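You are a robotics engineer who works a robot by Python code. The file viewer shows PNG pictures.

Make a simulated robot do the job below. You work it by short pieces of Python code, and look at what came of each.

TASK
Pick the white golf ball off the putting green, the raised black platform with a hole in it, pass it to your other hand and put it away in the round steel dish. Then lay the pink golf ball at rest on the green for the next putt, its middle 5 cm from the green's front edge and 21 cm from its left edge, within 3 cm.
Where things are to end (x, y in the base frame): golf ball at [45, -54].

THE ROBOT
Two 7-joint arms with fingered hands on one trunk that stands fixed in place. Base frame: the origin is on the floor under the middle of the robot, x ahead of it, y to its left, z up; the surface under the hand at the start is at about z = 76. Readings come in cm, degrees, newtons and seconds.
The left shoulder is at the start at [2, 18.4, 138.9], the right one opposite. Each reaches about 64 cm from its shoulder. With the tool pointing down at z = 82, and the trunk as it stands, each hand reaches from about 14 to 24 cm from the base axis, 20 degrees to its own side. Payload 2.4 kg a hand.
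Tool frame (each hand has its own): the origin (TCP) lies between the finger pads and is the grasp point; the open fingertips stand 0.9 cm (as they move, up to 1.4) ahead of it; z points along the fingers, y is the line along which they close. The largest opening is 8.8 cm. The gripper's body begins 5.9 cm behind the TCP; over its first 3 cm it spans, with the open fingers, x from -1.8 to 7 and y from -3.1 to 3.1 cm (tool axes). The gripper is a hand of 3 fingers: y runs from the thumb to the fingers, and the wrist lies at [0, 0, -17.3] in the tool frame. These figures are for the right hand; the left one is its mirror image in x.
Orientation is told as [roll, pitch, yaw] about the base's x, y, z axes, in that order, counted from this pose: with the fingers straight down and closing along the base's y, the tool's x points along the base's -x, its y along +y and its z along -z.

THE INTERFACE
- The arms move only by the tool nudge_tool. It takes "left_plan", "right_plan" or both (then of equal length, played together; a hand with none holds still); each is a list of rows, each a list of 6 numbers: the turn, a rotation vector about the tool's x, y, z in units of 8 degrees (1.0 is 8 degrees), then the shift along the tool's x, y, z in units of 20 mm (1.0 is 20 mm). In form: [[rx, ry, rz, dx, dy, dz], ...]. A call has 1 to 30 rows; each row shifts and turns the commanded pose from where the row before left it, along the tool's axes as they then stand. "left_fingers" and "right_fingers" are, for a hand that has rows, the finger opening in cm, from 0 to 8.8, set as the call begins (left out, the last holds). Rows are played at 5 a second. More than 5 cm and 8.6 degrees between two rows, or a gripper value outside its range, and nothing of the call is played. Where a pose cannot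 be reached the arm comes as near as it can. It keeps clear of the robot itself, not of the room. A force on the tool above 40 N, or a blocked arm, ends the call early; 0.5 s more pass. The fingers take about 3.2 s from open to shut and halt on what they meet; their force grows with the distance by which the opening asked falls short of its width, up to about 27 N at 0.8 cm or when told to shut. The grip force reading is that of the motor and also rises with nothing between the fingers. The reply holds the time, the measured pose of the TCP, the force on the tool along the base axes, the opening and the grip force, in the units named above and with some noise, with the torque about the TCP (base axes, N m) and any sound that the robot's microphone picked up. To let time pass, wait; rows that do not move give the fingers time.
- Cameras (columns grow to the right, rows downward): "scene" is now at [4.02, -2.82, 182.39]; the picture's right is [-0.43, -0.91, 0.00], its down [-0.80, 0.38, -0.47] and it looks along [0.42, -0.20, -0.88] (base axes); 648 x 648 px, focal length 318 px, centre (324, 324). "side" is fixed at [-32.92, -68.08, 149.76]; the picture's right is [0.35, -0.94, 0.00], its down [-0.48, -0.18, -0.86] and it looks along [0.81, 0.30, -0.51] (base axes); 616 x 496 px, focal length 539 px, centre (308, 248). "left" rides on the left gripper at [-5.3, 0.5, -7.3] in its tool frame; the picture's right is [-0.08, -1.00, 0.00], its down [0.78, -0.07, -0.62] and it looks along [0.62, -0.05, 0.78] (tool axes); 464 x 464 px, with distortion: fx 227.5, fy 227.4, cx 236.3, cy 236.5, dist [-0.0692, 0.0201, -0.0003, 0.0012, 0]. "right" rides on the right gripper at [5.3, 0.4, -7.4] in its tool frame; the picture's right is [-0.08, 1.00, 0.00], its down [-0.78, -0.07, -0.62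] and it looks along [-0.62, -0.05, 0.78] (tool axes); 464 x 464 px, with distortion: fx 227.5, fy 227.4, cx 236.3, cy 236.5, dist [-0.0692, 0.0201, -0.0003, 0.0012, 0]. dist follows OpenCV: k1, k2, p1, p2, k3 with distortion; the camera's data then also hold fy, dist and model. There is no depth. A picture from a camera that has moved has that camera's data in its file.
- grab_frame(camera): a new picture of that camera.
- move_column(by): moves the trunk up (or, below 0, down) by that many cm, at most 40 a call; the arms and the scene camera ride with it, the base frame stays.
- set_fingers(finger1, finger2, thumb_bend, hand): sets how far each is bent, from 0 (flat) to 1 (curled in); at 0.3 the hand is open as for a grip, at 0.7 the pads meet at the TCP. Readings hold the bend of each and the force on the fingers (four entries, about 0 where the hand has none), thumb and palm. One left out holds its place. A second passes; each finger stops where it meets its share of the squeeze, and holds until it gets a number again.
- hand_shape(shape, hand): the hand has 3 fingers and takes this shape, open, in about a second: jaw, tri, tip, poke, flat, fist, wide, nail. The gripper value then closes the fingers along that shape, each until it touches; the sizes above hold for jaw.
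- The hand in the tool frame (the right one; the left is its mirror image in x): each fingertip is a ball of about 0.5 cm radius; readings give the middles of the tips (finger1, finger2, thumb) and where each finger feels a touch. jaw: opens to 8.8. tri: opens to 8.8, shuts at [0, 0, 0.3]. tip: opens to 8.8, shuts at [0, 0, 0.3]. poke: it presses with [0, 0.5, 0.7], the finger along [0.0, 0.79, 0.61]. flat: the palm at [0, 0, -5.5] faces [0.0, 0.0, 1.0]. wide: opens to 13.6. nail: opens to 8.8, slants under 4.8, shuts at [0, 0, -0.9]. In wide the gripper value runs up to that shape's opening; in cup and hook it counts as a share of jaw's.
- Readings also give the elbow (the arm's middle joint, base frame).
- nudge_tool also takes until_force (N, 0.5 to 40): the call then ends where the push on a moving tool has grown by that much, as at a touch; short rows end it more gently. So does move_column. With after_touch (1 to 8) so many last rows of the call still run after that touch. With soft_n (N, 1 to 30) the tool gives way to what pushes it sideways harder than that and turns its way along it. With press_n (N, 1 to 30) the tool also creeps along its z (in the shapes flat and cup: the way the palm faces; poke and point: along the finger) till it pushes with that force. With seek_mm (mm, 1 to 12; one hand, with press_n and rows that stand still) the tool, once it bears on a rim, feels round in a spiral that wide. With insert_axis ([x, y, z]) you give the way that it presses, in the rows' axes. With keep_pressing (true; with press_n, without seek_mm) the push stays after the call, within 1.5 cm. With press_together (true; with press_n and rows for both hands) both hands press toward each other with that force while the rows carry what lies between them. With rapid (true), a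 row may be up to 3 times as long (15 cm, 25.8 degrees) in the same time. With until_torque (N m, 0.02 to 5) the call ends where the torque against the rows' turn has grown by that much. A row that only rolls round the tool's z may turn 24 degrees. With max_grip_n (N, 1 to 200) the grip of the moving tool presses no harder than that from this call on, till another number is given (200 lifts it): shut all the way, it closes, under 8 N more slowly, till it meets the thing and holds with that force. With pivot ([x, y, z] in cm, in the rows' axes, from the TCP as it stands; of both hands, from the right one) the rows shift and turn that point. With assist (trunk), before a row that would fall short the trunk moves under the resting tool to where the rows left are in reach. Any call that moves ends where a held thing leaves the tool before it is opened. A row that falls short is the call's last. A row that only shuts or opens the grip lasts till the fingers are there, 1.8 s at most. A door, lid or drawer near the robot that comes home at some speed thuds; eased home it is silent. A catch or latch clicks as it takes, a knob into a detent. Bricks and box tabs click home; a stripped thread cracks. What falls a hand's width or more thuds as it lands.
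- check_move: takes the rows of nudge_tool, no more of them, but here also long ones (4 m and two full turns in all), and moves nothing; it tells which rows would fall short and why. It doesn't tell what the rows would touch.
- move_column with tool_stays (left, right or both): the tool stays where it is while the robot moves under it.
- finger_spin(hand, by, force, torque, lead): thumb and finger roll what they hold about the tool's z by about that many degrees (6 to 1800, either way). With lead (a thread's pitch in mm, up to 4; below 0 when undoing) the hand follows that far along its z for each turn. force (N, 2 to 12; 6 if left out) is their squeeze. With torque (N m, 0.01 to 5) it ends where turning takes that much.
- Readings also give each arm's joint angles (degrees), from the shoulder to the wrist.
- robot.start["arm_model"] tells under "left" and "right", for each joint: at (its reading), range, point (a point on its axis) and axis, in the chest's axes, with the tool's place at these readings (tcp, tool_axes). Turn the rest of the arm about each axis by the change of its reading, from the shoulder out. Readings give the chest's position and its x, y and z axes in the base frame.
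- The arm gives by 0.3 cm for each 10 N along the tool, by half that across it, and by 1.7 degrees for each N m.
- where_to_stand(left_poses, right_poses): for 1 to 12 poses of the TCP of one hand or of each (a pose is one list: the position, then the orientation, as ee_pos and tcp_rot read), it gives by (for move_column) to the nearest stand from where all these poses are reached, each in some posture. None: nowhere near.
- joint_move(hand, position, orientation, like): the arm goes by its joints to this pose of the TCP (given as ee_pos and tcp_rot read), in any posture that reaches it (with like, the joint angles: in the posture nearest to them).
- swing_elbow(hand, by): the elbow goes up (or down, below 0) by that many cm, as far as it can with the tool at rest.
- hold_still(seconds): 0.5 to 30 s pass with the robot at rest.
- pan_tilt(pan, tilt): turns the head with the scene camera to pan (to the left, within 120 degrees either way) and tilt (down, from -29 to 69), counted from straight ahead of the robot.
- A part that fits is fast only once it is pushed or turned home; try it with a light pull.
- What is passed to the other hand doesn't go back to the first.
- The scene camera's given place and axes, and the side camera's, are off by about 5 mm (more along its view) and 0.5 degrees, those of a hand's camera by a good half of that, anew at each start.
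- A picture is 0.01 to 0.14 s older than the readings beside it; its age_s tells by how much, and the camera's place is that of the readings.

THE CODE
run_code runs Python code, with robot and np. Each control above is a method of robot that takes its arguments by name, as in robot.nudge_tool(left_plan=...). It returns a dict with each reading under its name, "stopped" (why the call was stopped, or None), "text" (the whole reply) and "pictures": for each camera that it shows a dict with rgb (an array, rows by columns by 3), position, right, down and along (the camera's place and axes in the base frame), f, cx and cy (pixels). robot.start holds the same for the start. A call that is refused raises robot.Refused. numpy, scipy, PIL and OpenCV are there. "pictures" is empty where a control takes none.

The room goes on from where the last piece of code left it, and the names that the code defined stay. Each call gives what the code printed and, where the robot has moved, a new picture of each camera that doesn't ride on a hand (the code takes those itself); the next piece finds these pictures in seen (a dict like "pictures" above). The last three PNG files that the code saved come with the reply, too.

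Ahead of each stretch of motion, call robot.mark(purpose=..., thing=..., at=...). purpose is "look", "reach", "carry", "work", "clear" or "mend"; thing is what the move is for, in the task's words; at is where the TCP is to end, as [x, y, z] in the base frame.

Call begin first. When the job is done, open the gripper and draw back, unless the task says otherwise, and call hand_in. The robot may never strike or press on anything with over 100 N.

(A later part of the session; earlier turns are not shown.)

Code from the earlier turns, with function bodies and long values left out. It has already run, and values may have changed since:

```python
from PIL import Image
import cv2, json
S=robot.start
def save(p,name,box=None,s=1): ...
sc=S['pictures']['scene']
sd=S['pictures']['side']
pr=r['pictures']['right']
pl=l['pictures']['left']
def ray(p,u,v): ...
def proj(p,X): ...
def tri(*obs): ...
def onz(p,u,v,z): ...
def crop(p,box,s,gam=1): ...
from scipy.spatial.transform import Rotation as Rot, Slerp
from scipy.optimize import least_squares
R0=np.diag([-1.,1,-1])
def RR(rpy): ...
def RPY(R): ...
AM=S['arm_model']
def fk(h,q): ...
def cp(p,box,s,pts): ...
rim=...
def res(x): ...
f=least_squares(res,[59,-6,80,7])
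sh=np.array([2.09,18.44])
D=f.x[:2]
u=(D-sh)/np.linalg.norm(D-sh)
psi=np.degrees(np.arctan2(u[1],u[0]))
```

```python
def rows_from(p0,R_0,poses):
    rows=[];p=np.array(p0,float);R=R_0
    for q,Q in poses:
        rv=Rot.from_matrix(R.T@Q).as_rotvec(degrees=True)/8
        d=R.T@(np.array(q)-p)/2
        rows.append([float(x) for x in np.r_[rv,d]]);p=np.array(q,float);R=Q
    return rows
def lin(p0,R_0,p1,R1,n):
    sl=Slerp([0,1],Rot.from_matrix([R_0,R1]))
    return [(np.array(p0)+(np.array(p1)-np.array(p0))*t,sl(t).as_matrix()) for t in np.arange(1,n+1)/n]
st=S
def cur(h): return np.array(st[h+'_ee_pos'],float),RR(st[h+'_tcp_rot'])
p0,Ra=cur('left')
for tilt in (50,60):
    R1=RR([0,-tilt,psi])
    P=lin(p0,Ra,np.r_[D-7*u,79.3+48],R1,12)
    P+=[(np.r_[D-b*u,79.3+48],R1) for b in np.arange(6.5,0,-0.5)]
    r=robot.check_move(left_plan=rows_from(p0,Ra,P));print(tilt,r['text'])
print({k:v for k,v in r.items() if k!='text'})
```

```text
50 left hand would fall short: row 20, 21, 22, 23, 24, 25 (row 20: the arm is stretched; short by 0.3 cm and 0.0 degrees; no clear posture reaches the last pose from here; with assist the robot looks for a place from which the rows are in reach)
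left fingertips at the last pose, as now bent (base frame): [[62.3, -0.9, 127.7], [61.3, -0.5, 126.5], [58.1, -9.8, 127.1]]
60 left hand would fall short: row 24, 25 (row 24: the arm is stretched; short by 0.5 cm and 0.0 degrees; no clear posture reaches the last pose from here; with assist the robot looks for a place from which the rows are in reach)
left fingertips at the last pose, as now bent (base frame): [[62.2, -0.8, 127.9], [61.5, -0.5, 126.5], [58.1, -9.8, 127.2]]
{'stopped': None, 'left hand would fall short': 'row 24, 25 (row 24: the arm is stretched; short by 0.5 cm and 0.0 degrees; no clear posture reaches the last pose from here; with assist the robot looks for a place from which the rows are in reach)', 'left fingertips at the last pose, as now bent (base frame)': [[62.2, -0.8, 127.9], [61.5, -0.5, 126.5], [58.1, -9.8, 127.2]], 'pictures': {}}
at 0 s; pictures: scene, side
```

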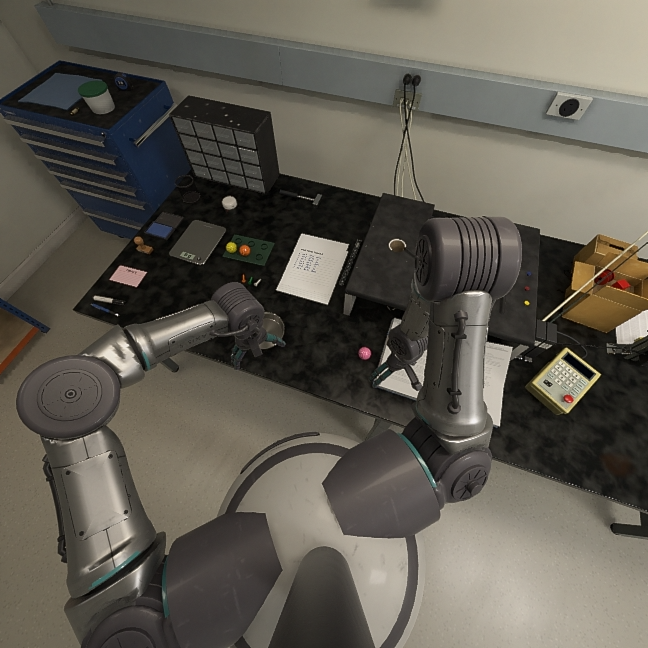

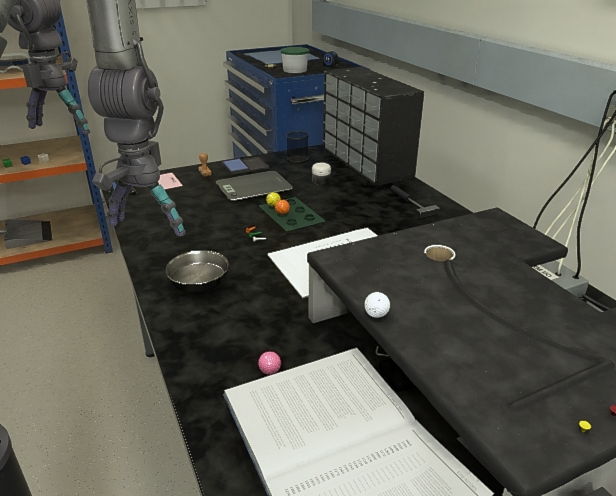

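```python
def ik(h,q,p,R,w=0.02):
    rng=np.array(AM[h]['range']);q=np.clip(np.array(q,float),rng[:,0]+.01,rng[:,1]-.01)
    def f(x):
        a,B,_=fk(h,x)
        return np.r_[a-p,Rot.from_matrix(R.T@B).as_rotvec()*20,(x-q)*w*0.2]
    s=least_squares(f,q,bounds=(rng[:,0],rng[:,1]));return s.x,np.linalg.norm(s.fun[:6])
def sim(h,keys,n=10):
    q=np.array(st[h+'_joint angles']);ch=np.array(st['chest position']);p,R=cur(h)
    for p1,R1 in keys:
        e=0;tr=0
        for a,B in lin(p,R,p1,R1,n):
            q2,er=ik(h,q,a-ch,B);e=max(e,er);tr+=np.abs(q2-q);q=q2
        print('  ',h,np.round(p1,1),RPY(R1),'q',q.round(0),'err',round(e,2),'elbow',(fk(h,q)[2][3]).round(0))
        p,R=p1,R1
def frame(y,z): 
    y=np.array(y)/np.linalg.norm(y);z=np.array(z)/np.linalg.norm(z);return np.c_[np.cross(y,z),y,z]
up=np.array([0,0,1.])
off=25*up
W=np.array([40.4,-53.5,95]);RW=RR([0,-40,-42])
# option 1
for H,yawL,tl,al,be in (([36,-8,106],-70,62,35,40),):
    H=np.array(H,float);RL=RR([0,-tl,yawL]);b=RL[:,1];zl=RL[:,2]
    n=-(Rot.from_rotvec(-b*np.radians(be)).apply(zl));a=np.cross(b,n);a*=np.sign(a[2])
    RRh=frame(a,np.cos(np.radians(al))*n+np.sin(np.radians(al))*b)
    print('opt1',n.round(2),RRh[:,2].round(2))
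    sim('right',[(W+off,RW),(H+off,RRh),(np.array([37.4,-34.3,78.4+48]),RR([0,-10,-20]))])
    sim('left',[(H+off,RL),(np.r_[D-2*u,79.3+48],RR([0,-60,psi]))])
for H,yawR,tr,al,be in (([36,-6,106],60,60,35,35),):
    H=np.array(H,float);RRh=RR([0,-tr,yawR]);a=RRh[:,1];zr=RRh[:,2]
    n=(Rot.from_rotvec(-a*np.radians(al)).apply(zr));b=np.cross(a,n);b*=-np.sign(b[2])
    RL=frame(b,-np.cos(np.radians(be))*n-np.sin(np.radians(be))*a)
    print('opt2',n.round(2),RL[:,2].round(2))
    sim('right',[(W+off,RW),(H+off,RRh),(np.array([37.4,-34.3,78.4+48]),RR([0,-10,-20]))])
    sim('left',[(H+off,RL),(np.r_[D-2*u,79.3+48],RR([0,-60,psi]))])
```

```text
opt1 [-0.33  0.92 -0.21] [ 0.26  0.95 -0.17]
   right [ 40.4 -53.5 120. ] [ -0. -40. -42.] q [123.  41. -17.  67. -23.  -7. -72.] err 0.0 elbow [ 18. -35.   7.]
   right [ 36.  -8. 131.] [ 80.1  -6.8 -14.4] q [ 105.   61.   59.  111.   18.  -27. -121.] err 0.0 elbow [ 15. -38.   2.]
   right [ 37.4 -34.3 126.4] [  0. -10. -20.] q [146.  25.  -9.  91. -22. -42. -78.] err 0.0 elbow [ 16. -29.  16.]
   left [ 36.  -8. 131.] [  0. -62. -70.] q [112.  24.  65. 109.  64.  10. -46.] err 0.0 elbow [24. 26.  7.]
   left [ 58.4  -4.5 127.3] [  0.  -60.  -22.2] q [ 89.  -9.  76.  27.  74.  27. -58.] err 0.02 elbow [25. 12. -1.]
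opt2 [0.5  0.86 0.09] [ 0.09 -0.99 -0.07]
   right [ 40.4 -53.5 120. ] [ -0. -40. -42.] q [123.  41. -17.  67. -23.  -7. -72.] err 0.0 elbow [ 18. -35.   7.]
   right [ 36.  -6. 131.] [  0. -60.  60.] q [143.  34.  23. 124. -90.  14. -67.] err 0.02 elbow [ 16. -31.  15.]
   right [ 37.4 -34.3 126.4] [  0. -10. -20.] q [ 130.   -5.  -45.   91. -130.   51.   51.] err 0.01 elbow [ 21. -18.  14.]
   left [ 36.  -6. 131.] [-85.9  -2.9   4.9] q [ 63.  33. 110.  99. 132.  27. -66.] err 0.0 elbow [22. 29. -9.]
   left [ 58.4  -4.5 127.3] [  0.  -60.  -22.2] q [ 91. -10.  70.  27.  79.  25. -57.] err 0.01 elbow [25. 12. -1.]
at 0 s; pictures: none, as the robot has not moved
```

```python
from scipy.special import comb
def ease(t): return 0.5*(3*t*t-2*t**3)+0.5*(0.5-0.5*np.cos(np.pi*t))
def bez(C,t):
    n=len(C)-1;return sum(comb(n,i)*t**i*(1-t)**(n-i)*np.array(c,float) for i,c in enumerate(C))
def path(C,Ra,Rb,n,r0=0.,r1=1.):
    sl=Slerp([0,1],Rot.from_matrix([Ra,Rb]));out=[]
    for t in np.arange(1,n+1)/n:
        out.append((bez(C,ease(t)),sl(float(np.clip(ease(np.clip((t-r0)/(r1-r0),0,1)),0,1))).as_matrix()))
    return out
def lim(rows):
    a=np.array(rows);return round(np.linalg.norm(a[:,:3],axis=1).max()*8,2),round(np.linalg.norm(a[:,3:],axis=1).max()*2,2)
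def show(r,hs=('left','right')):
    global st
    st=r;print('t',r['time'],'stopped',r['stopped'],'chest',r['chest position'])
    for h in hs:
        print(h,{k[len(h)+1:]:(v.tolist() if hasattr(v,'tolist') else v) for k,v in r.items() if k.startswith(h+'_')})
pre=W-8*RW[:,2]
robot.mark(purpose='reach',thing='white golf ball',at=[float(x) for x in W])
show(robot.move_column(by=-20),('right',))
p0,Ra=cur('right')
rows=rows_from(p0,Ra,path([p0,pre-5*RW[:,2],pre],Ra,RW,14));print(lim(rows))
c=robot.check_move(right_plan=rows);print(c['text'])
if 'would fall short: row' not in c['text']:
    show(robot.nudge_tool(right_plan=rows,right_fingers=7.0),('right',))
    pr1=robot.grab_frame(camera='right')['pictures']['right'];save(pr1,'a.png',None,2)
```

```text
t 3.0 stopped None chest [-0.02, -0.02, 118.81]
right {'ee_pos': [19.03, -26.35, 96.55], 'tcp_rot': [0.0, 0.0, 0.0], 'force': [0.8, 1.3, -0.1], 'ft_torque': [0.0, -0.01, 0.02], 'grip_width': 8.81, 'gripper_force': 0.1, 'shape': 'jaw', 'bend': [0.3, 0.3, 0.3], 'finger forces': [0.1, 0.0, 0.0, 0.1, 0.0, 0.0], 'fingertips': [[0.82, 4.9, 0.45], [-0.78, 4.9, 0.37], [0.04, -4.99, 0.26]], 'joint angles': [144.0, 14.2, -20.8, 143.5, -35.8, 2.2, -79.1], 'elbow': [17.56, -25.35, 136.14]}
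(np.float64(6.24), np.float64(4.04))
every row is in reach
right fingertips at the last pose, as now bent (base frame): [[39.6, -46.2, 100.3], [40.5, -47.1, 101.3], [33.3, -54.0, 100.9]]
t 6.3 stopped None chest [-0.02, -0.02, 118.8]
right {'ee_pos': [36.57, -50.13, 101.21], 'tcp_rot': [-0.1, -40.3, -42.2], 'force': [-0.1, 0.3, 0.1], 'ft_torque': [-0.01, 0.02, -0.05], 'grip_width': 7.05, 'gripper_force': 0.0, 'shape': 'jaw', 'bend': [0.38, 0.38, 0.39], 'finger forces': [0.0, 0.0, 0.0, 0.0, 0.1, 0.1], 'fingertips': [[0.77, 3.96, 0.41], [-0.71, 4.02, 0.42], [-0.04, -4.08, 0.29]], 'joint angles': [133.8, 31.5, -30.0, 91.0, -23.4, 5.5, -65.0], 'elbow': [17.71, -32.05, 131.07]}
at 6 s; pictures: scene, side, a.png
```

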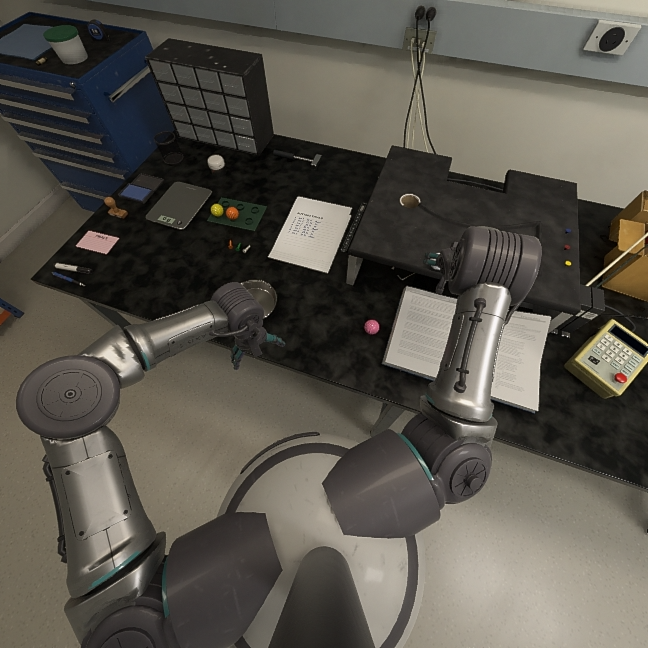

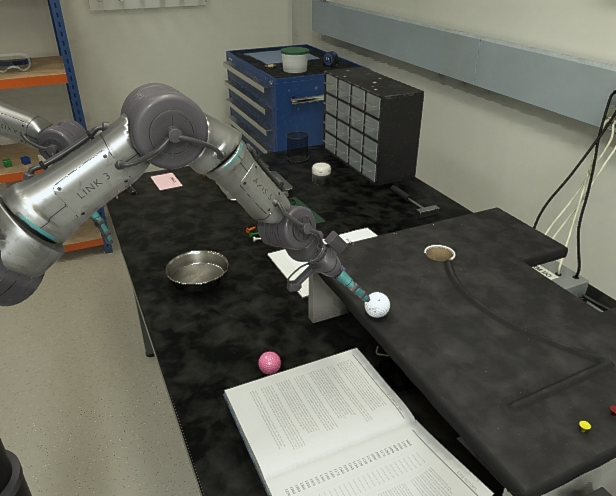

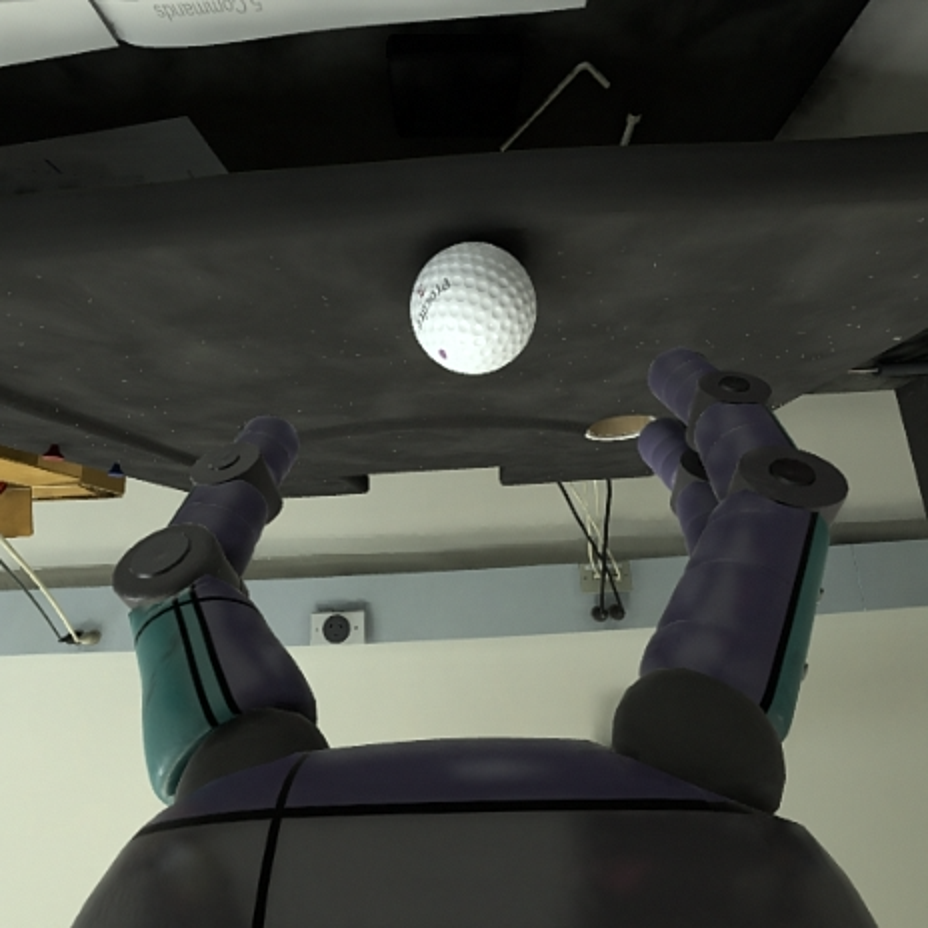

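```python
from scipy.ndimage import map_coordinates
from PIL import ImageDraw
sc1=seen['scene'];sd1=seen['side']
def fitball(p,c,r,angs=None,ch=None,rad=2.135,span=0.25):
    a=np.asarray(p['rgb']).astype(float);g=a.mean(2) if ch is None else ch(a)
    pts=[]
    for t in np.radians(np.arange(0,360,6) if angs is None else angs):
        rs=np.arange(r*(1-span),r*(1+span),0.1)
        v=map_coordinates(g,[c[1]-.5+rs*np.sin(t),c[0]-.5+rs*np.cos(t)],order=1)
        d=np.convolve(-np.gradient(v),np.hanning(15),'same');k=d.argmax()
        pts.append((c[0]+rs[k]*np.cos(t),c[1]+rs[k]*np.sin(t)))
    Dd=np.array([ray(p,*q)[1] for q in pts]);keep=np.ones(len(Dd),bool)
    for it in range(5):
        w=np.linalg.lstsq(Dd[keep],np.ones(keep.sum()),rcond=None)[0];ax=w/np.linalg.norm(w);al=np.arccos(1/np.linalg.norm(w))
        e=(np.arccos(np.clip(Dd@ax,-1,1))-al)*p['f'];keep=np.abs(e)<max(0.4,2*np.std(e[keep]))
    X=p['position']+ax*rad/np.sin(al)
    return X.round(2),proj(p,X).round(2),round(float(np.std(e[keep])),2),int(keep.sum()),pts
b=fitball(pr1,(236.7,154),32);print(b[:4])
b2=fitball(sd,(377.3,305),13);print(b2[:4])
print(tri((pr1,*b[1]),(sd,*b2[1])))
def overlay(p,h,name,extra=(),s=3):
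    P,R=cur(h);im=crop(p,(0,0,464,464),s,0.7);d=ImageDraw.Draw(im)
    for X,r in [(P+R@np.array(t),0.5) for t in st[h+'_fingertips']]+list(extra):
        v=X-p['position'];L=np.linalg.norm(v);v=v/L;e1=np.cross(v,p['right']);e1/=np.linalg.norm(e1);e2=np.cross(v,e1);al=np.arcsin(r/L)
        q=[tuple(s*proj(p,p['position']+v*np.cos(al)+np.sin(al)*(np.cos(t)*e1+np.sin(t)*e2))) for t in np.linspace(0,2*np.pi,40)]
        d.line(q,fill=(255,0,0))
    im.save(name)
overlay(pr1,'right','a.png',[(b[0],2.135)])
P,R=cur('right');print('ball in tool',R.T@(b[0]-P))
print('hole',tri((sc,397.3,245.3),(sd,439.7,253),(pr1,311,213.5),(sc1,410,200.5)))
```

```text
(array([ 40.43, -53.35,  94.84]), array([236.74, 155.27]), 0.15, 60)
(array([ 39.94, -53.54,  95.39]), array([377.24, 304.81]), 0.18, 57)
(array([ 40.53, -53.41,  94.85]), [0.07, 0.07])
ball in tool [0.28959036 0.22159915 8.10628961]
hole (array([ 65.03, -60.79,  93.02]), [0.32, 0.28, 0.37, 0.32])
at 6 s; pictures: a.png
```

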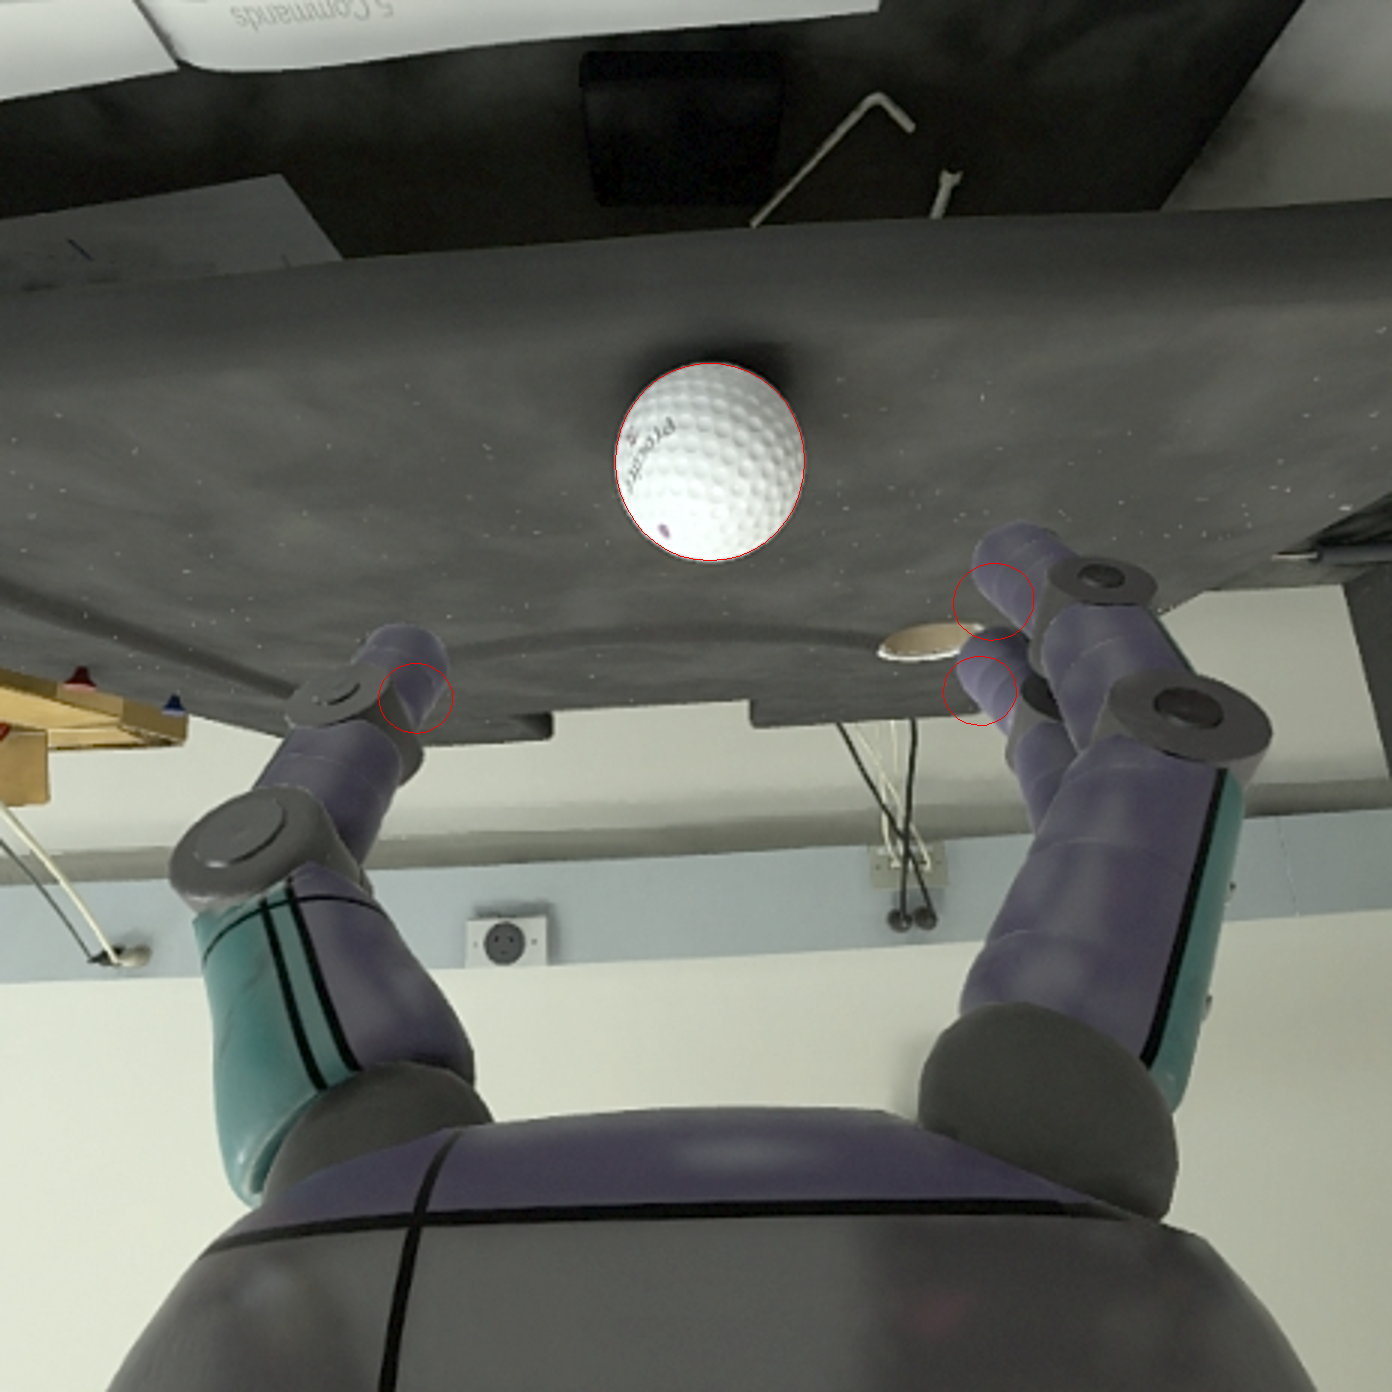

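```python
def tile(items,name,s,gam=0.55):
    ims=[crop(p,(x,y,x+w,y+w),s,gam) for p,x,y,w in items]
    n=len(ims);cols=2 if n>1 else 1;w=ims[0].width
    out=Image.new('RGB',(w*cols,w*((n+cols-1)//cols)))
    for i,m in enumerate(ims): out.paste(m,((i%cols)*w,(i//cols)*w))
    out.save(name)
tile([(pr1,100,190,70),(pr1,305,168,70),(pr,80,190,70),(pr,330,168,70)],'a.png',10)
tile([(pl,80,175,70),(pl,320,200,70)],'b.png',10)
tile([(sd,100,180,70),(sd,140,180,70),(sd,20,80,70),(sd1,325,260,70)],'c.png',10,0.7)
```

```text
at 6 s; pictures: a.png, b.png, c.png
```

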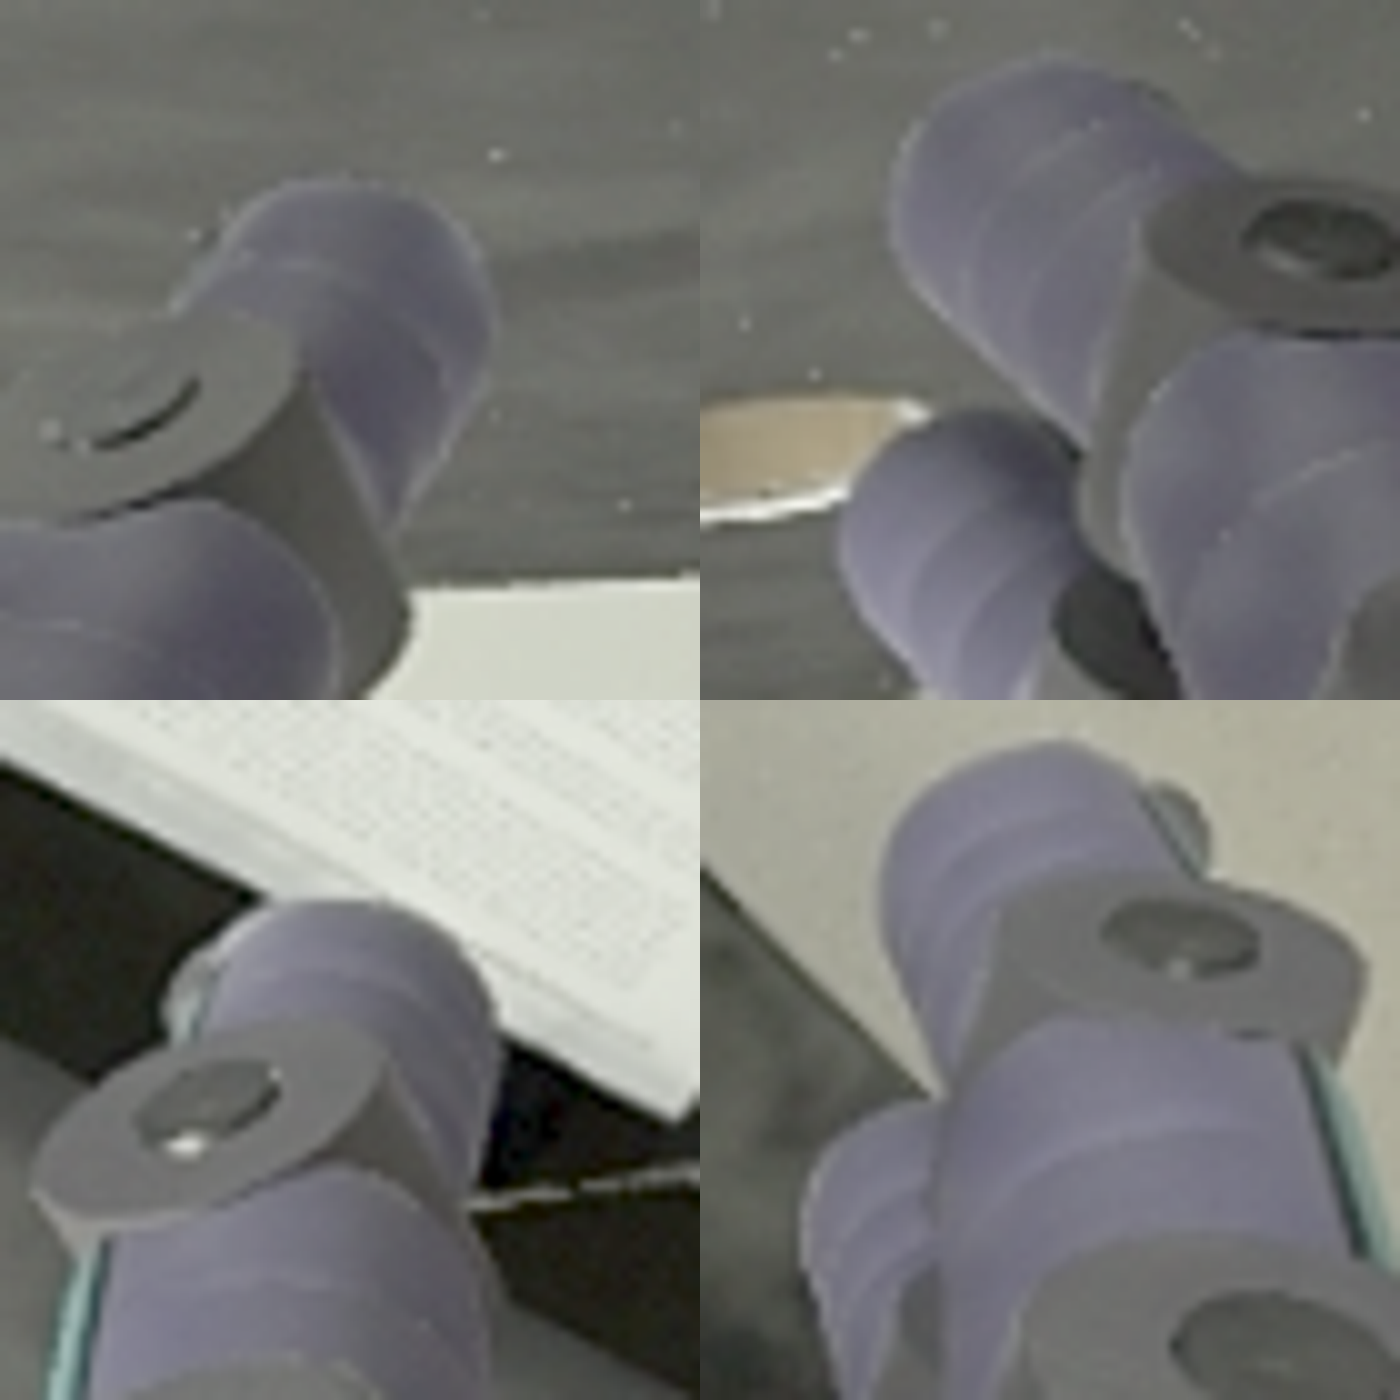

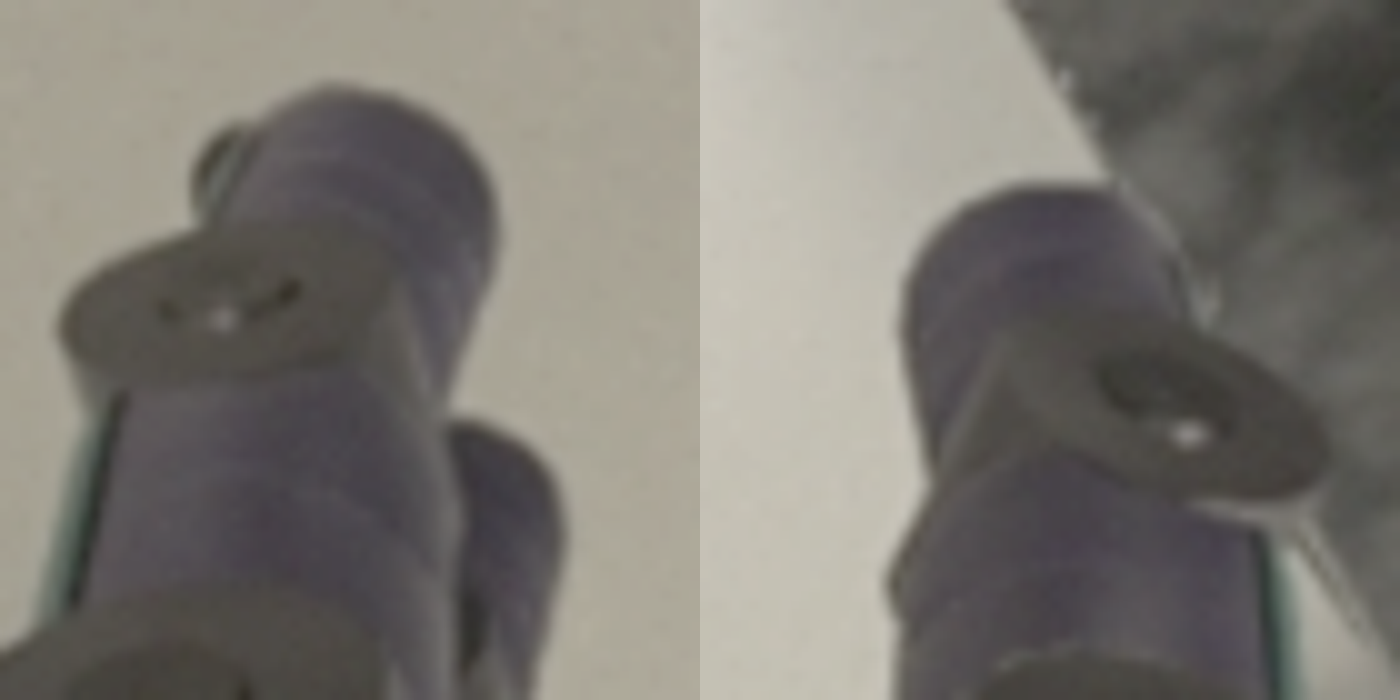

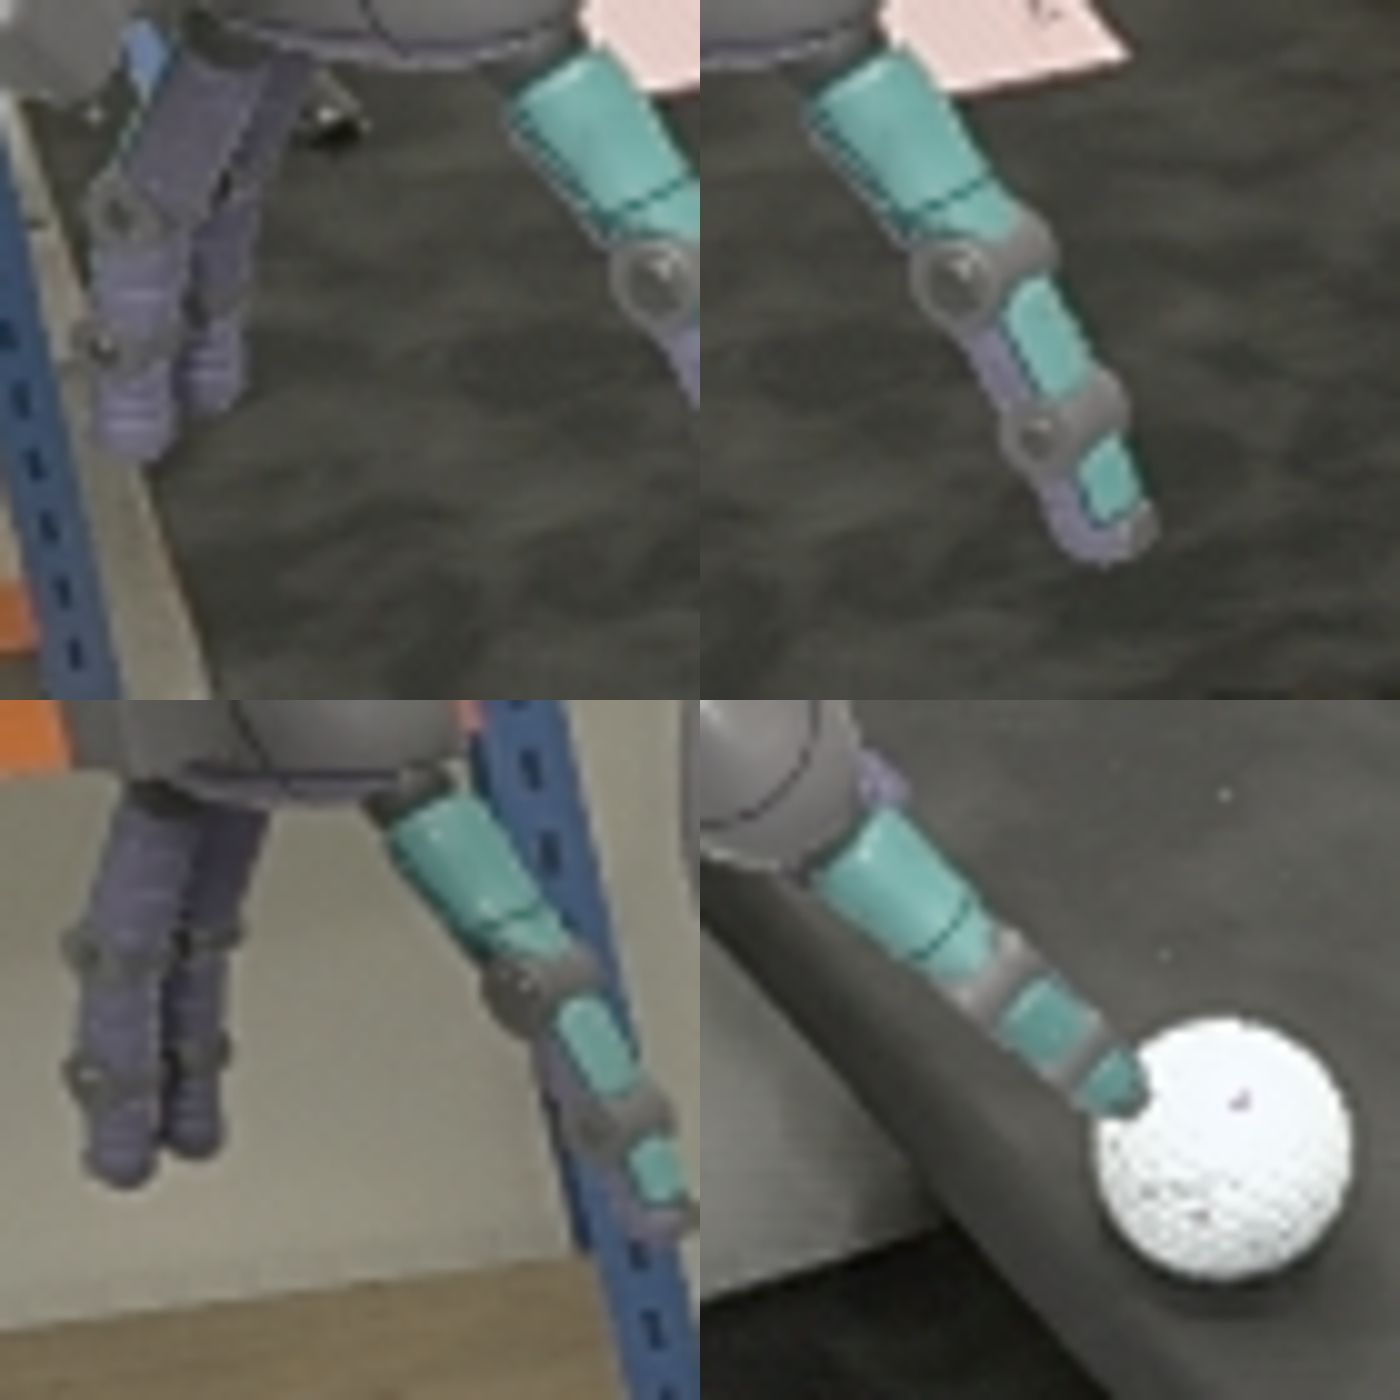

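```python
st1=st
def tips(r,h): return [np.array(r[h+'_ee_pos'])+RR(r[h+'_tcp_rot'])@np.array(t) for t in r[h+'_fingertips']]
known=[]
def addk(cam,p,X,uv,s): known.append((cam,p,np.array(X),np.array(uv),s))
for X,uv in zip(tips(st1,'right'),[(339,188.3),(331.8,221.3),(136.2,221.3)]): addk('right',pr1,X,uv,2)
for X,uv in zip(tips(S,'right'),[(363.5,186.7),(353.5,220.3),(115.5,223.3)]): addk('right',pr,X,uv,2)
for X,uv in zip(tips(S,'left'),[(115,197.2),(124.3,229),(353.8,231)]): addk('left',pl,X,uv,2)
for X,uv in zip(tips(S,'right'),[(113.3,222.5),(120.7,217.7),(180,232)]): addk('side',sd,X,uv,1)
for X,uv in zip(tips(S,'left'),[(39,122.8),(32,125.5)]): addk('side',sd,X,uv,1)
addk('side',sd1,tips(st1,'right')[2],(366.3,298.5),1)
for cam,p,X,uv,s in known: print(cam,(uv-proj(p,X)).round(1))
red=lambda a:a[...,0]
def bc(p,c,r,**k): return fitball(p,c,r,ch=red,**k)
pk=[('scene',sc,bc(sc,(364.6,353.5),6.7)),('scene',sc1,bc(sc1,(372,327),8)),('side',sd,bc(sd,(269.6,363),11.6,angs=np.arange(130,400,6))),('right',pr,bc(pr,(208.3,196),9.7)),('left',pl,bc(pl,(406.3,83.3),13.5))]
for c,p,x in pk: print(c,x[:4])
free={'pink':([37.4,-34.3,78.4],[(c,p,x[1],0.3) for c,p,x in pk]),
 'white':([40.4,-53.4,95],[('side',sd,b2[1],0.3),('right',pr1,b[1],0.7)]),
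 'hole':([65,-60.8,93],[('scene',sc,(397.5,245.6),.6),('side',sd,(439.9,253.6),.6),('scene',sc1,(410,200.8),1)]),
 'yellow':([25,-85,94.6],[('scene',sc,(527,302.7),.6),('side',sd,(585,425.5),.6),('scene',sc1,(568.7,263.3),1)]),
 'orange':([80,-13,79],[('scene',sc,(244.7,250.5),.6),('side',sd,(282.3,207),.6),('scene',sc1,(232.3,213.3),1),('right',pr,(293.5,335.3),1)]),
 'paper':([64,-22,76.5],[('scene',sc,(276.5,289.8),.7),('side',sd,(267.6,254.3),.7),('scene',sc1,(268.3,257.5),1),('right',pr,(281.8,294.8),1)])}
cams=['scene','side','right','left']
def corr(p,e):
    A=np.c_[p['right'],p['down'],p['along']];B=A@Rot.from_rotvec(np.radians(e[3:])).as_matrix()
    q=dict(p);q['position']=p['position']+A@e[:3];q['right'],q['down'],q['along']=B.T;return q
def ba():
    names=list(free)
    def F(x):
        E={c:x[6*i:6*i+6] for i,c in enumerate(cams)};o=[]
        for c in cams: o+=list(E[c]/(np.array([.5,.5,.8,.5,.5,.5])*(1 if c in('scene','side') else .6)))
        for c,p,X,uv,s in known: o+=list((proj(corr(p,E[c]),X)-uv)/s)
        for i,n in enumerate(names):
            X=x[24+3*i:27+3*i]
            for c,p,uv,s in free[n][1]: o+=list((proj(corr(p,E[c]),X)-uv)/s)
            if n=='white': o.append((np.linalg.norm(X-corr(pr1,E['right'])['position'])-np.linalg.norm(b[0]-pr1['position']))/0.1)
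        return o
    s=least_squares(F,np.r_[np.zeros(24),np.concatenate([free[n][0] for n in names])])
    E={c:s.x[6*i:6*i+6] for i,c in enumerate(cams)};Xs={n:s.x[24+3*i:27+3*i] for i,n in enumerate(names)}
    for k,v in {**E,**Xs}.items(): print(k,v.round(2))
    print(np.round(s.fun[24:],1));return E,Xs
E,Xs=ba()
P,R=cur('right');print('ball in tool',R.T@(Xs['white']-P))
```

```text
right [  8.1 -12.4]
right [ 5.3 -9. ]
right [ -2.6 -11.5]
right [ 8.5 -6.1]
right [ 6.5 -7.3]
right [ 2.8 -6.2]
left [ 1.3 -5.1]
left [ 2.5 -5.4]
left [-0.8 -5. ]
side [-2.2  0.5]
side [-2.2  1.3]
side [-2.5  1.5]
side [-2.9  2.4]
side [-2.2  1.9]
side [-2.4  1.8]
scene (array([ 37.12, -34.16,  79.07]), array([364.78, 353.28]), 0.19, 57)
scene (array([ 37.04, -33.86,  79.38]), array([371.82, 327.04]), 0.16, 60)
side (array([ 37.07, -34.38,  78.72]), array([269.64, 363.06]), 0.17, 44)
right (array([ 37.67, -34.16,  78.04]), array([208.57, 195.88]), 0.17, 59)
left (array([ 37.97, -34.37,  78.92]), array([405.86,  83.51]), 0.12, 60)
scene [ 0.28 -0.28  0.68  0.07 -0.17  0.41]
side [ 0.17  0.03 -0.09  0.12  0.12  0.16]
right [-0.12  0.34  0.3   0.07 -0.15 -0.  ]
left [ 0.03  0.2  -0.08 -0.02 -0.3  -0.26]
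pink [ 37.83 -34.37  78.35]
white [ 40.58 -53.74  95.11]
hole [ 64.93 -61.02  93.07]
yellow [ 25.54 -85.32  94.07]
orange [ 99.77 -11.36  79.28]
paper [ 77.4  -16.38  76.57]
[-0.6  1.3  0.5  0.5  1.5  1.8 -0.4 -2.1  0.3 -0.5 -1.5 -1.   0.4 -0.1
 -0.4  0.1  0.4  0.4 -0.1  1.  -0.1  0.1  0.2 -0.3  0.6 -0.7 -0.2 -0.1
  0.3 -1.1 -0.1 -0.1  0.4 -0.4 -0.  -0.2 -0.  -0.4 -0.3 -0.1 -0.3  0.6
  0.2  0.6  0.2 -0.3  0.4  0.3 -0.3  0.1  0.4 -0.1  0.4  0.1 -0.1 -0.1
  0.  -0.   0.  -0.1  0.  -0.1 -0.  -0.3  0.1 -0.1  0.3 -0.1  0.1  0.
 -0.4 -0.2  0.2]
ball in tool [-0.16300556  0.03533591  8.14228975]
at 6 s; pictures: none, as the robot has not moved
```

```python
def go(n=None,L=None,Rt=None,check=True,**kw):
    a={}
    for h,spec in (('left',L),('right',Rt)):
        if spec is None: continue
        p0,Ra=cur(h);a[h+'_plan']=rows_from(p0,Ra,spec);print(h,'max step',lim(a[h+'_plan']))
    if check:
        c=robot.check_move(**a)['text']
        if 'fall short' in c: print(c);raise RuntimeError('short')
    r=robot.nudge_tool(**a,**kw);show(r,[k[:-5] for k in a]);return r
def snap(h): return corr(robot.grab_frame(camera=h)['pictures'][h],E[h])
Z=[0.]*6
W=np.array([40.57,-53.72,95.07]);G=W+0.1*RW[:,2]
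robot.mark(purpose='reach',thing='white golf ball',at=G.round(1).tolist())
p0,Ra=cur('right')
go(Rt=path([p0,G],Ra,RW,6),right_fingers=6.0)
show(robot.nudge_tool(right_plan=[Z],right_fingers=0,max_grip_n=10),('right',))
pr2=snap('right');save(pr2,'a.png',None,2)
```

```text
right max step (np.float64(0.1), np.float64(2.03))
t 7.9 stopped None chest [-0.03, -0.03, 118.8]
right {'ee_pos': [40.53, -53.63, 94.83], 'tcp_rot': [-0.2, -39.6, -41.5], 'force': [-0.2, 0.7, -0.3], 'ft_torque': [0.01, 0.0, 0.03], 'grip_width': 5.97, 'gripper_force': 0.0, 'shape': 'jaw', 'bend': [0.43, 0.43, 0.44], 'finger forces': [0.1, 0.1, 0.0, 0.0, 0.1, 0.0], 'fingertips': [[0.85, 3.59, 0.44], [-0.85, 3.53, 0.39], [0.03, -3.59, 0.21]], 'joint angles': [109.2, 43.5, -8.4, 59.2, -27.1, -5.6, -68.0], 'elbow': [19.35, -35.11, 122.12]}
t 9.8 stopped None chest [-0.02, -0.03, 118.8]
right {'ee_pos': [40.54, -53.62, 94.84], 'tcp_rot': [-0.1, -39.7, -41.5], 'force': [-0.2, -0.3, 0.1], 'mean force': [-0.07, 0.0, -0.06], 'ft_torque': [0.0, 0.02, 0.0], 'grip_width': 3.64, 'gripper_force': 7.2, 'shape': 'jaw', 'bend': [0.55, 0.54, 0.51], 'finger forces': [3.0, 3.4, 0.0, 0.1, 6.4, 0.1], 'fingertips': [[0.78, 2.13, 0.26], [-0.84, 2.36, 0.31], [0.01, -2.69, 0.18]], 'touch': [[0.56, 1.79, 0.25], [-0.75, 1.88, 0.31], [-0.03, -2.22, 0.17]], 'joint angles': [109.2, 43.5, -8.4, 59.3, -27.0, -5.5, -68.0], 'elbow': [19.35, -35.11, 122.12]}
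at 10 s; pictures: scene, side, a.png
```

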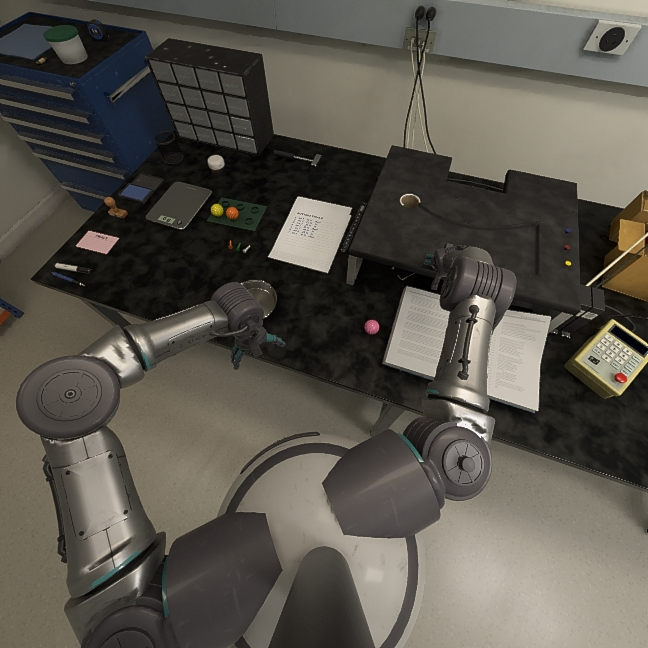

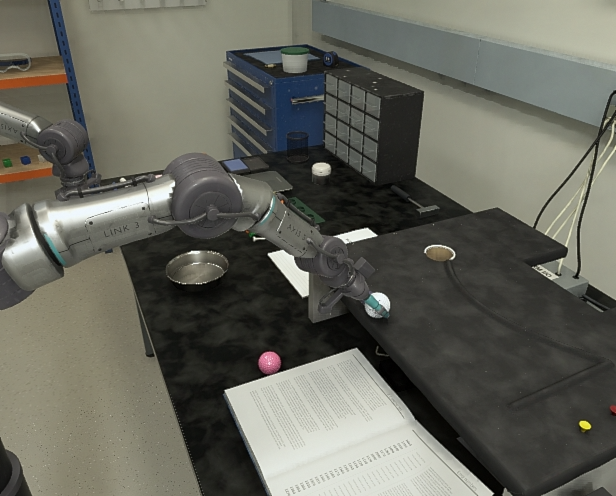

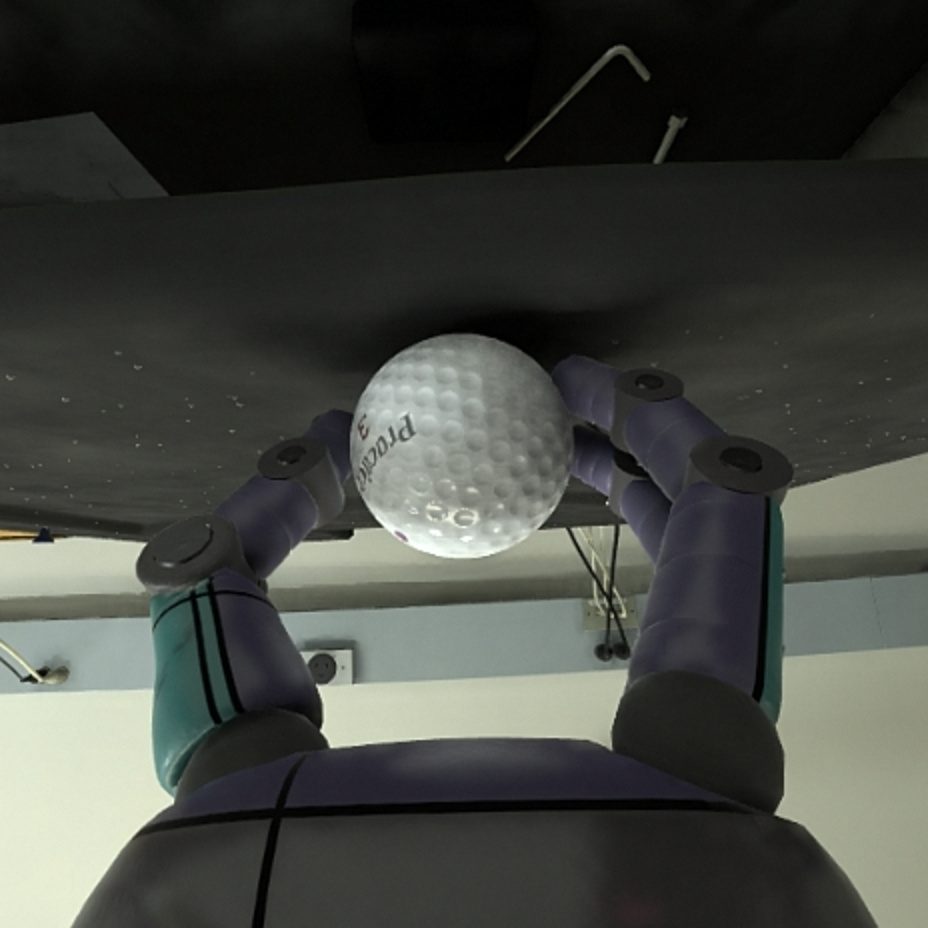

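```python
st2=st
P,R=cur('right')
bb=fitball(pr2,(231,223),56,angs=np.r_[np.arange(170,370,4)],span=0.1);print(bb[:4],'in tool',(R.T@(bb[0]-P)).round(2))
W_rest=bb[0]
pm,Rm=np.array(st1['right_ee_pos']),RR(st1['right_tcp_rot'])
CMD={'right':(pre+RW@Rm.T@(G-pm),RW@Rm.T@RW),'left':cur('left')}
print(CMD['right'][0],RPY(CMD['right'][1]))
def go(L=None,Rt=None,check=True,dry=False,**kw):
    a={}
    for h,spec in (('left',L),('right',Rt)):
        if spec is None: continue
        a[h+'_plan']=rows_from(*CMD[h],spec);print(h,'max step',lim(a[h+'_plan']))
    if check:
        c=robot.check_move(**a)['text']
        if dry: print(c);return
        if 'fall short' in c: print(c);raise RuntimeError('short')
    r=robot.nudge_tool(**a,**kw);show(r,[k[:-5] for k in a])
    for h,spec in (('left',L),('right',Rt)):
        if spec is not None: CMD[h]=spec[-1] if r['stopped'] is None else cur(h)
    return r
H=np.array([37,-10,108.]);RL=RR([0,-62,-70]);bL=RL[:,1]
n_=-(Rot.from_rotvec(-bL*np.radians(35)).apply(RL[:,2]));a_=np.cross(bL,n_);a_*=np.sign(a_[2])
RH=frame(a_,np.cos(np.radians(28))*n_+np.sin(np.radians(28))*bL);print(RPY(RH),np.degrees(np.arccos(RH[:,2]@RL[:,2])))
def spheres(h,P,R,op):
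    o=[];t=op/2+.5
    for x,s in ((.85,1),(-.85,1),(0,-1)):
        K=np.array([[x,s*2.2,-7,1.0],[x,s*(2.9+.3*t),-3.2,.9],[x,s*(1.7+.66*t),-1.0,.75],[x,s*t,.3,.55]])
        for i in range(3):
            for w in np.linspace(0,1,6): o.append(K[i]*(1-w)+K[i+1]*w)
    m=1 if h=='right' else -1
    o+=[[0,0,-8.5,3.3],[0,0,-12,3.5],[0,0,-17.3,5],[m*5.5,0,-7.6,1.9],[m*3.5,0,-8.5,1.5]]
    o=np.array(o,float);return P+o[:,:3]@R.T,o[:,3]
def gap(l,r,ol,orr):
    A,ra=spheres('left',*l,ol);B,rb=spheres('right',*r,orr)
    return round(float((np.linalg.norm(A[:,None]-B[None],axis=2)-ra[:,None]-rb[None]).min()),1)
N=22
p0,Ra=CMD['right'];PR=path([p0,p0+[-1,1,12],H+[0,-14,0],H],Ra,RH,N,0.08,1)
preL=H-8*RL[:,2]
p0,Ra=CMD['left'];PL=path([p0,preL+[-1,3,-2],preL],Ra,RL,N,0,.9)
print([gap(l,r,7,4) for l,r in zip(PL,PR)])
print([gap((H-d*RL[:,2],RL),(H,RH),6.5,4) for d in (8,6,4,3,2,1,0)],gap((H,RL),(H,RH),3.8,3.8))
robot.mark(purpose='carry',thing='white golf ball',at=H.tolist())
go(L=PL,Rt=PR,left_fingers=7.0)
pr3=snap('right');pl3=snap('left')
Image.fromarray(np.hstack([pl3['rgb'],pr3['rgb']])).resize((464*4,464*2),Image.BICUBIC).save('a.png')
```

```text
(array([ 40.53, -54.08,  95.02]), array([231.19, 223.5 ]), 0.17, 44) in tool [-0.34 -0.35  0.05]
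[ 40.62432267 -53.64542007  94.88340461] [  0.1 -39.7 -41.8]
[83.8 -3.3 -7.8] 136.32498293252277
[34.6, 34.6, 34.8, 35.3, 35.8, 36.2, 36.4, 35.7, 34.0, 31.9, 29.0, 25.6, 22.1, 18.8, 15.7, 12.9, 10.5, 8.7, 7.3, 6.4, 5.9, 5.8]
[5.6, 4.0, 2.8, 2.3, 2.1, 2.1, 2.2] 1.3
left max step (np.float64(7.02), np.float64(0.69))
right max step (np.float64(7.98), np.float64(3.92))
t 14.5 stopped None chest [-0.03, -0.01, 118.81]
left {'ee_pos': [34.52, -3.4, 111.82], 'tcp_rot': [0.4, -62.0, -70.3], 'force': [0.4, -0.9, -0.5], 'ft_torque': [0.01, 0.02, 0.0], 'grip_width': 6.9, 'gripper_force': 0.0, 'shape': 'jaw', 'bend': [0.39, 0.39, 0.39], 'finger forces': [0.0, 0.0, 0.1, 0.0, 0.0, 0.0], 'fingertips': [[-0.78, 3.98, 0.39], [0.89, 4.02, 0.5], [0.01, -4.05, 0.3]], 'joint angles': [116.3, 35.6, 61.6, 117.8, 77.2, 8.9, -61.6], 'elbow': [20.99, 30.38, 126.93]}
right {'ee_pos': [37.01, -10.15, 108.03], 'tcp_rot': [83.6, -3.3, -7.9], 'force': [-0.3, -0.5, -0.3], 'ft_torque': [0.0, -0.06, 0.01], 'grip_width': 3.62, 'gripper_force': 7.1, 'shape': 'jaw', 'bend': [0.56, 0.54, 0.51], 'finger forces': [2.9, 3.4, 0.0, 0.1, 6.7, 0.0], 'fingertips': [[0.81, 2.09, 0.33], [-0.83, 2.21, 0.43], [0.01, -2.69, 0.18]], 'touch': [[0.65, 1.86, 0.33], [-0.69, 1.93, 0.35], [0.0, -2.15, 0.18]], 'joint angles': [100.1, 55.4, 54.2, 95.5, 22.2, -47.3, -125.9], 'elbow': [17.57, -36.82, 120.06]}
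at 15 s; pictures: scene, side, a.png
```

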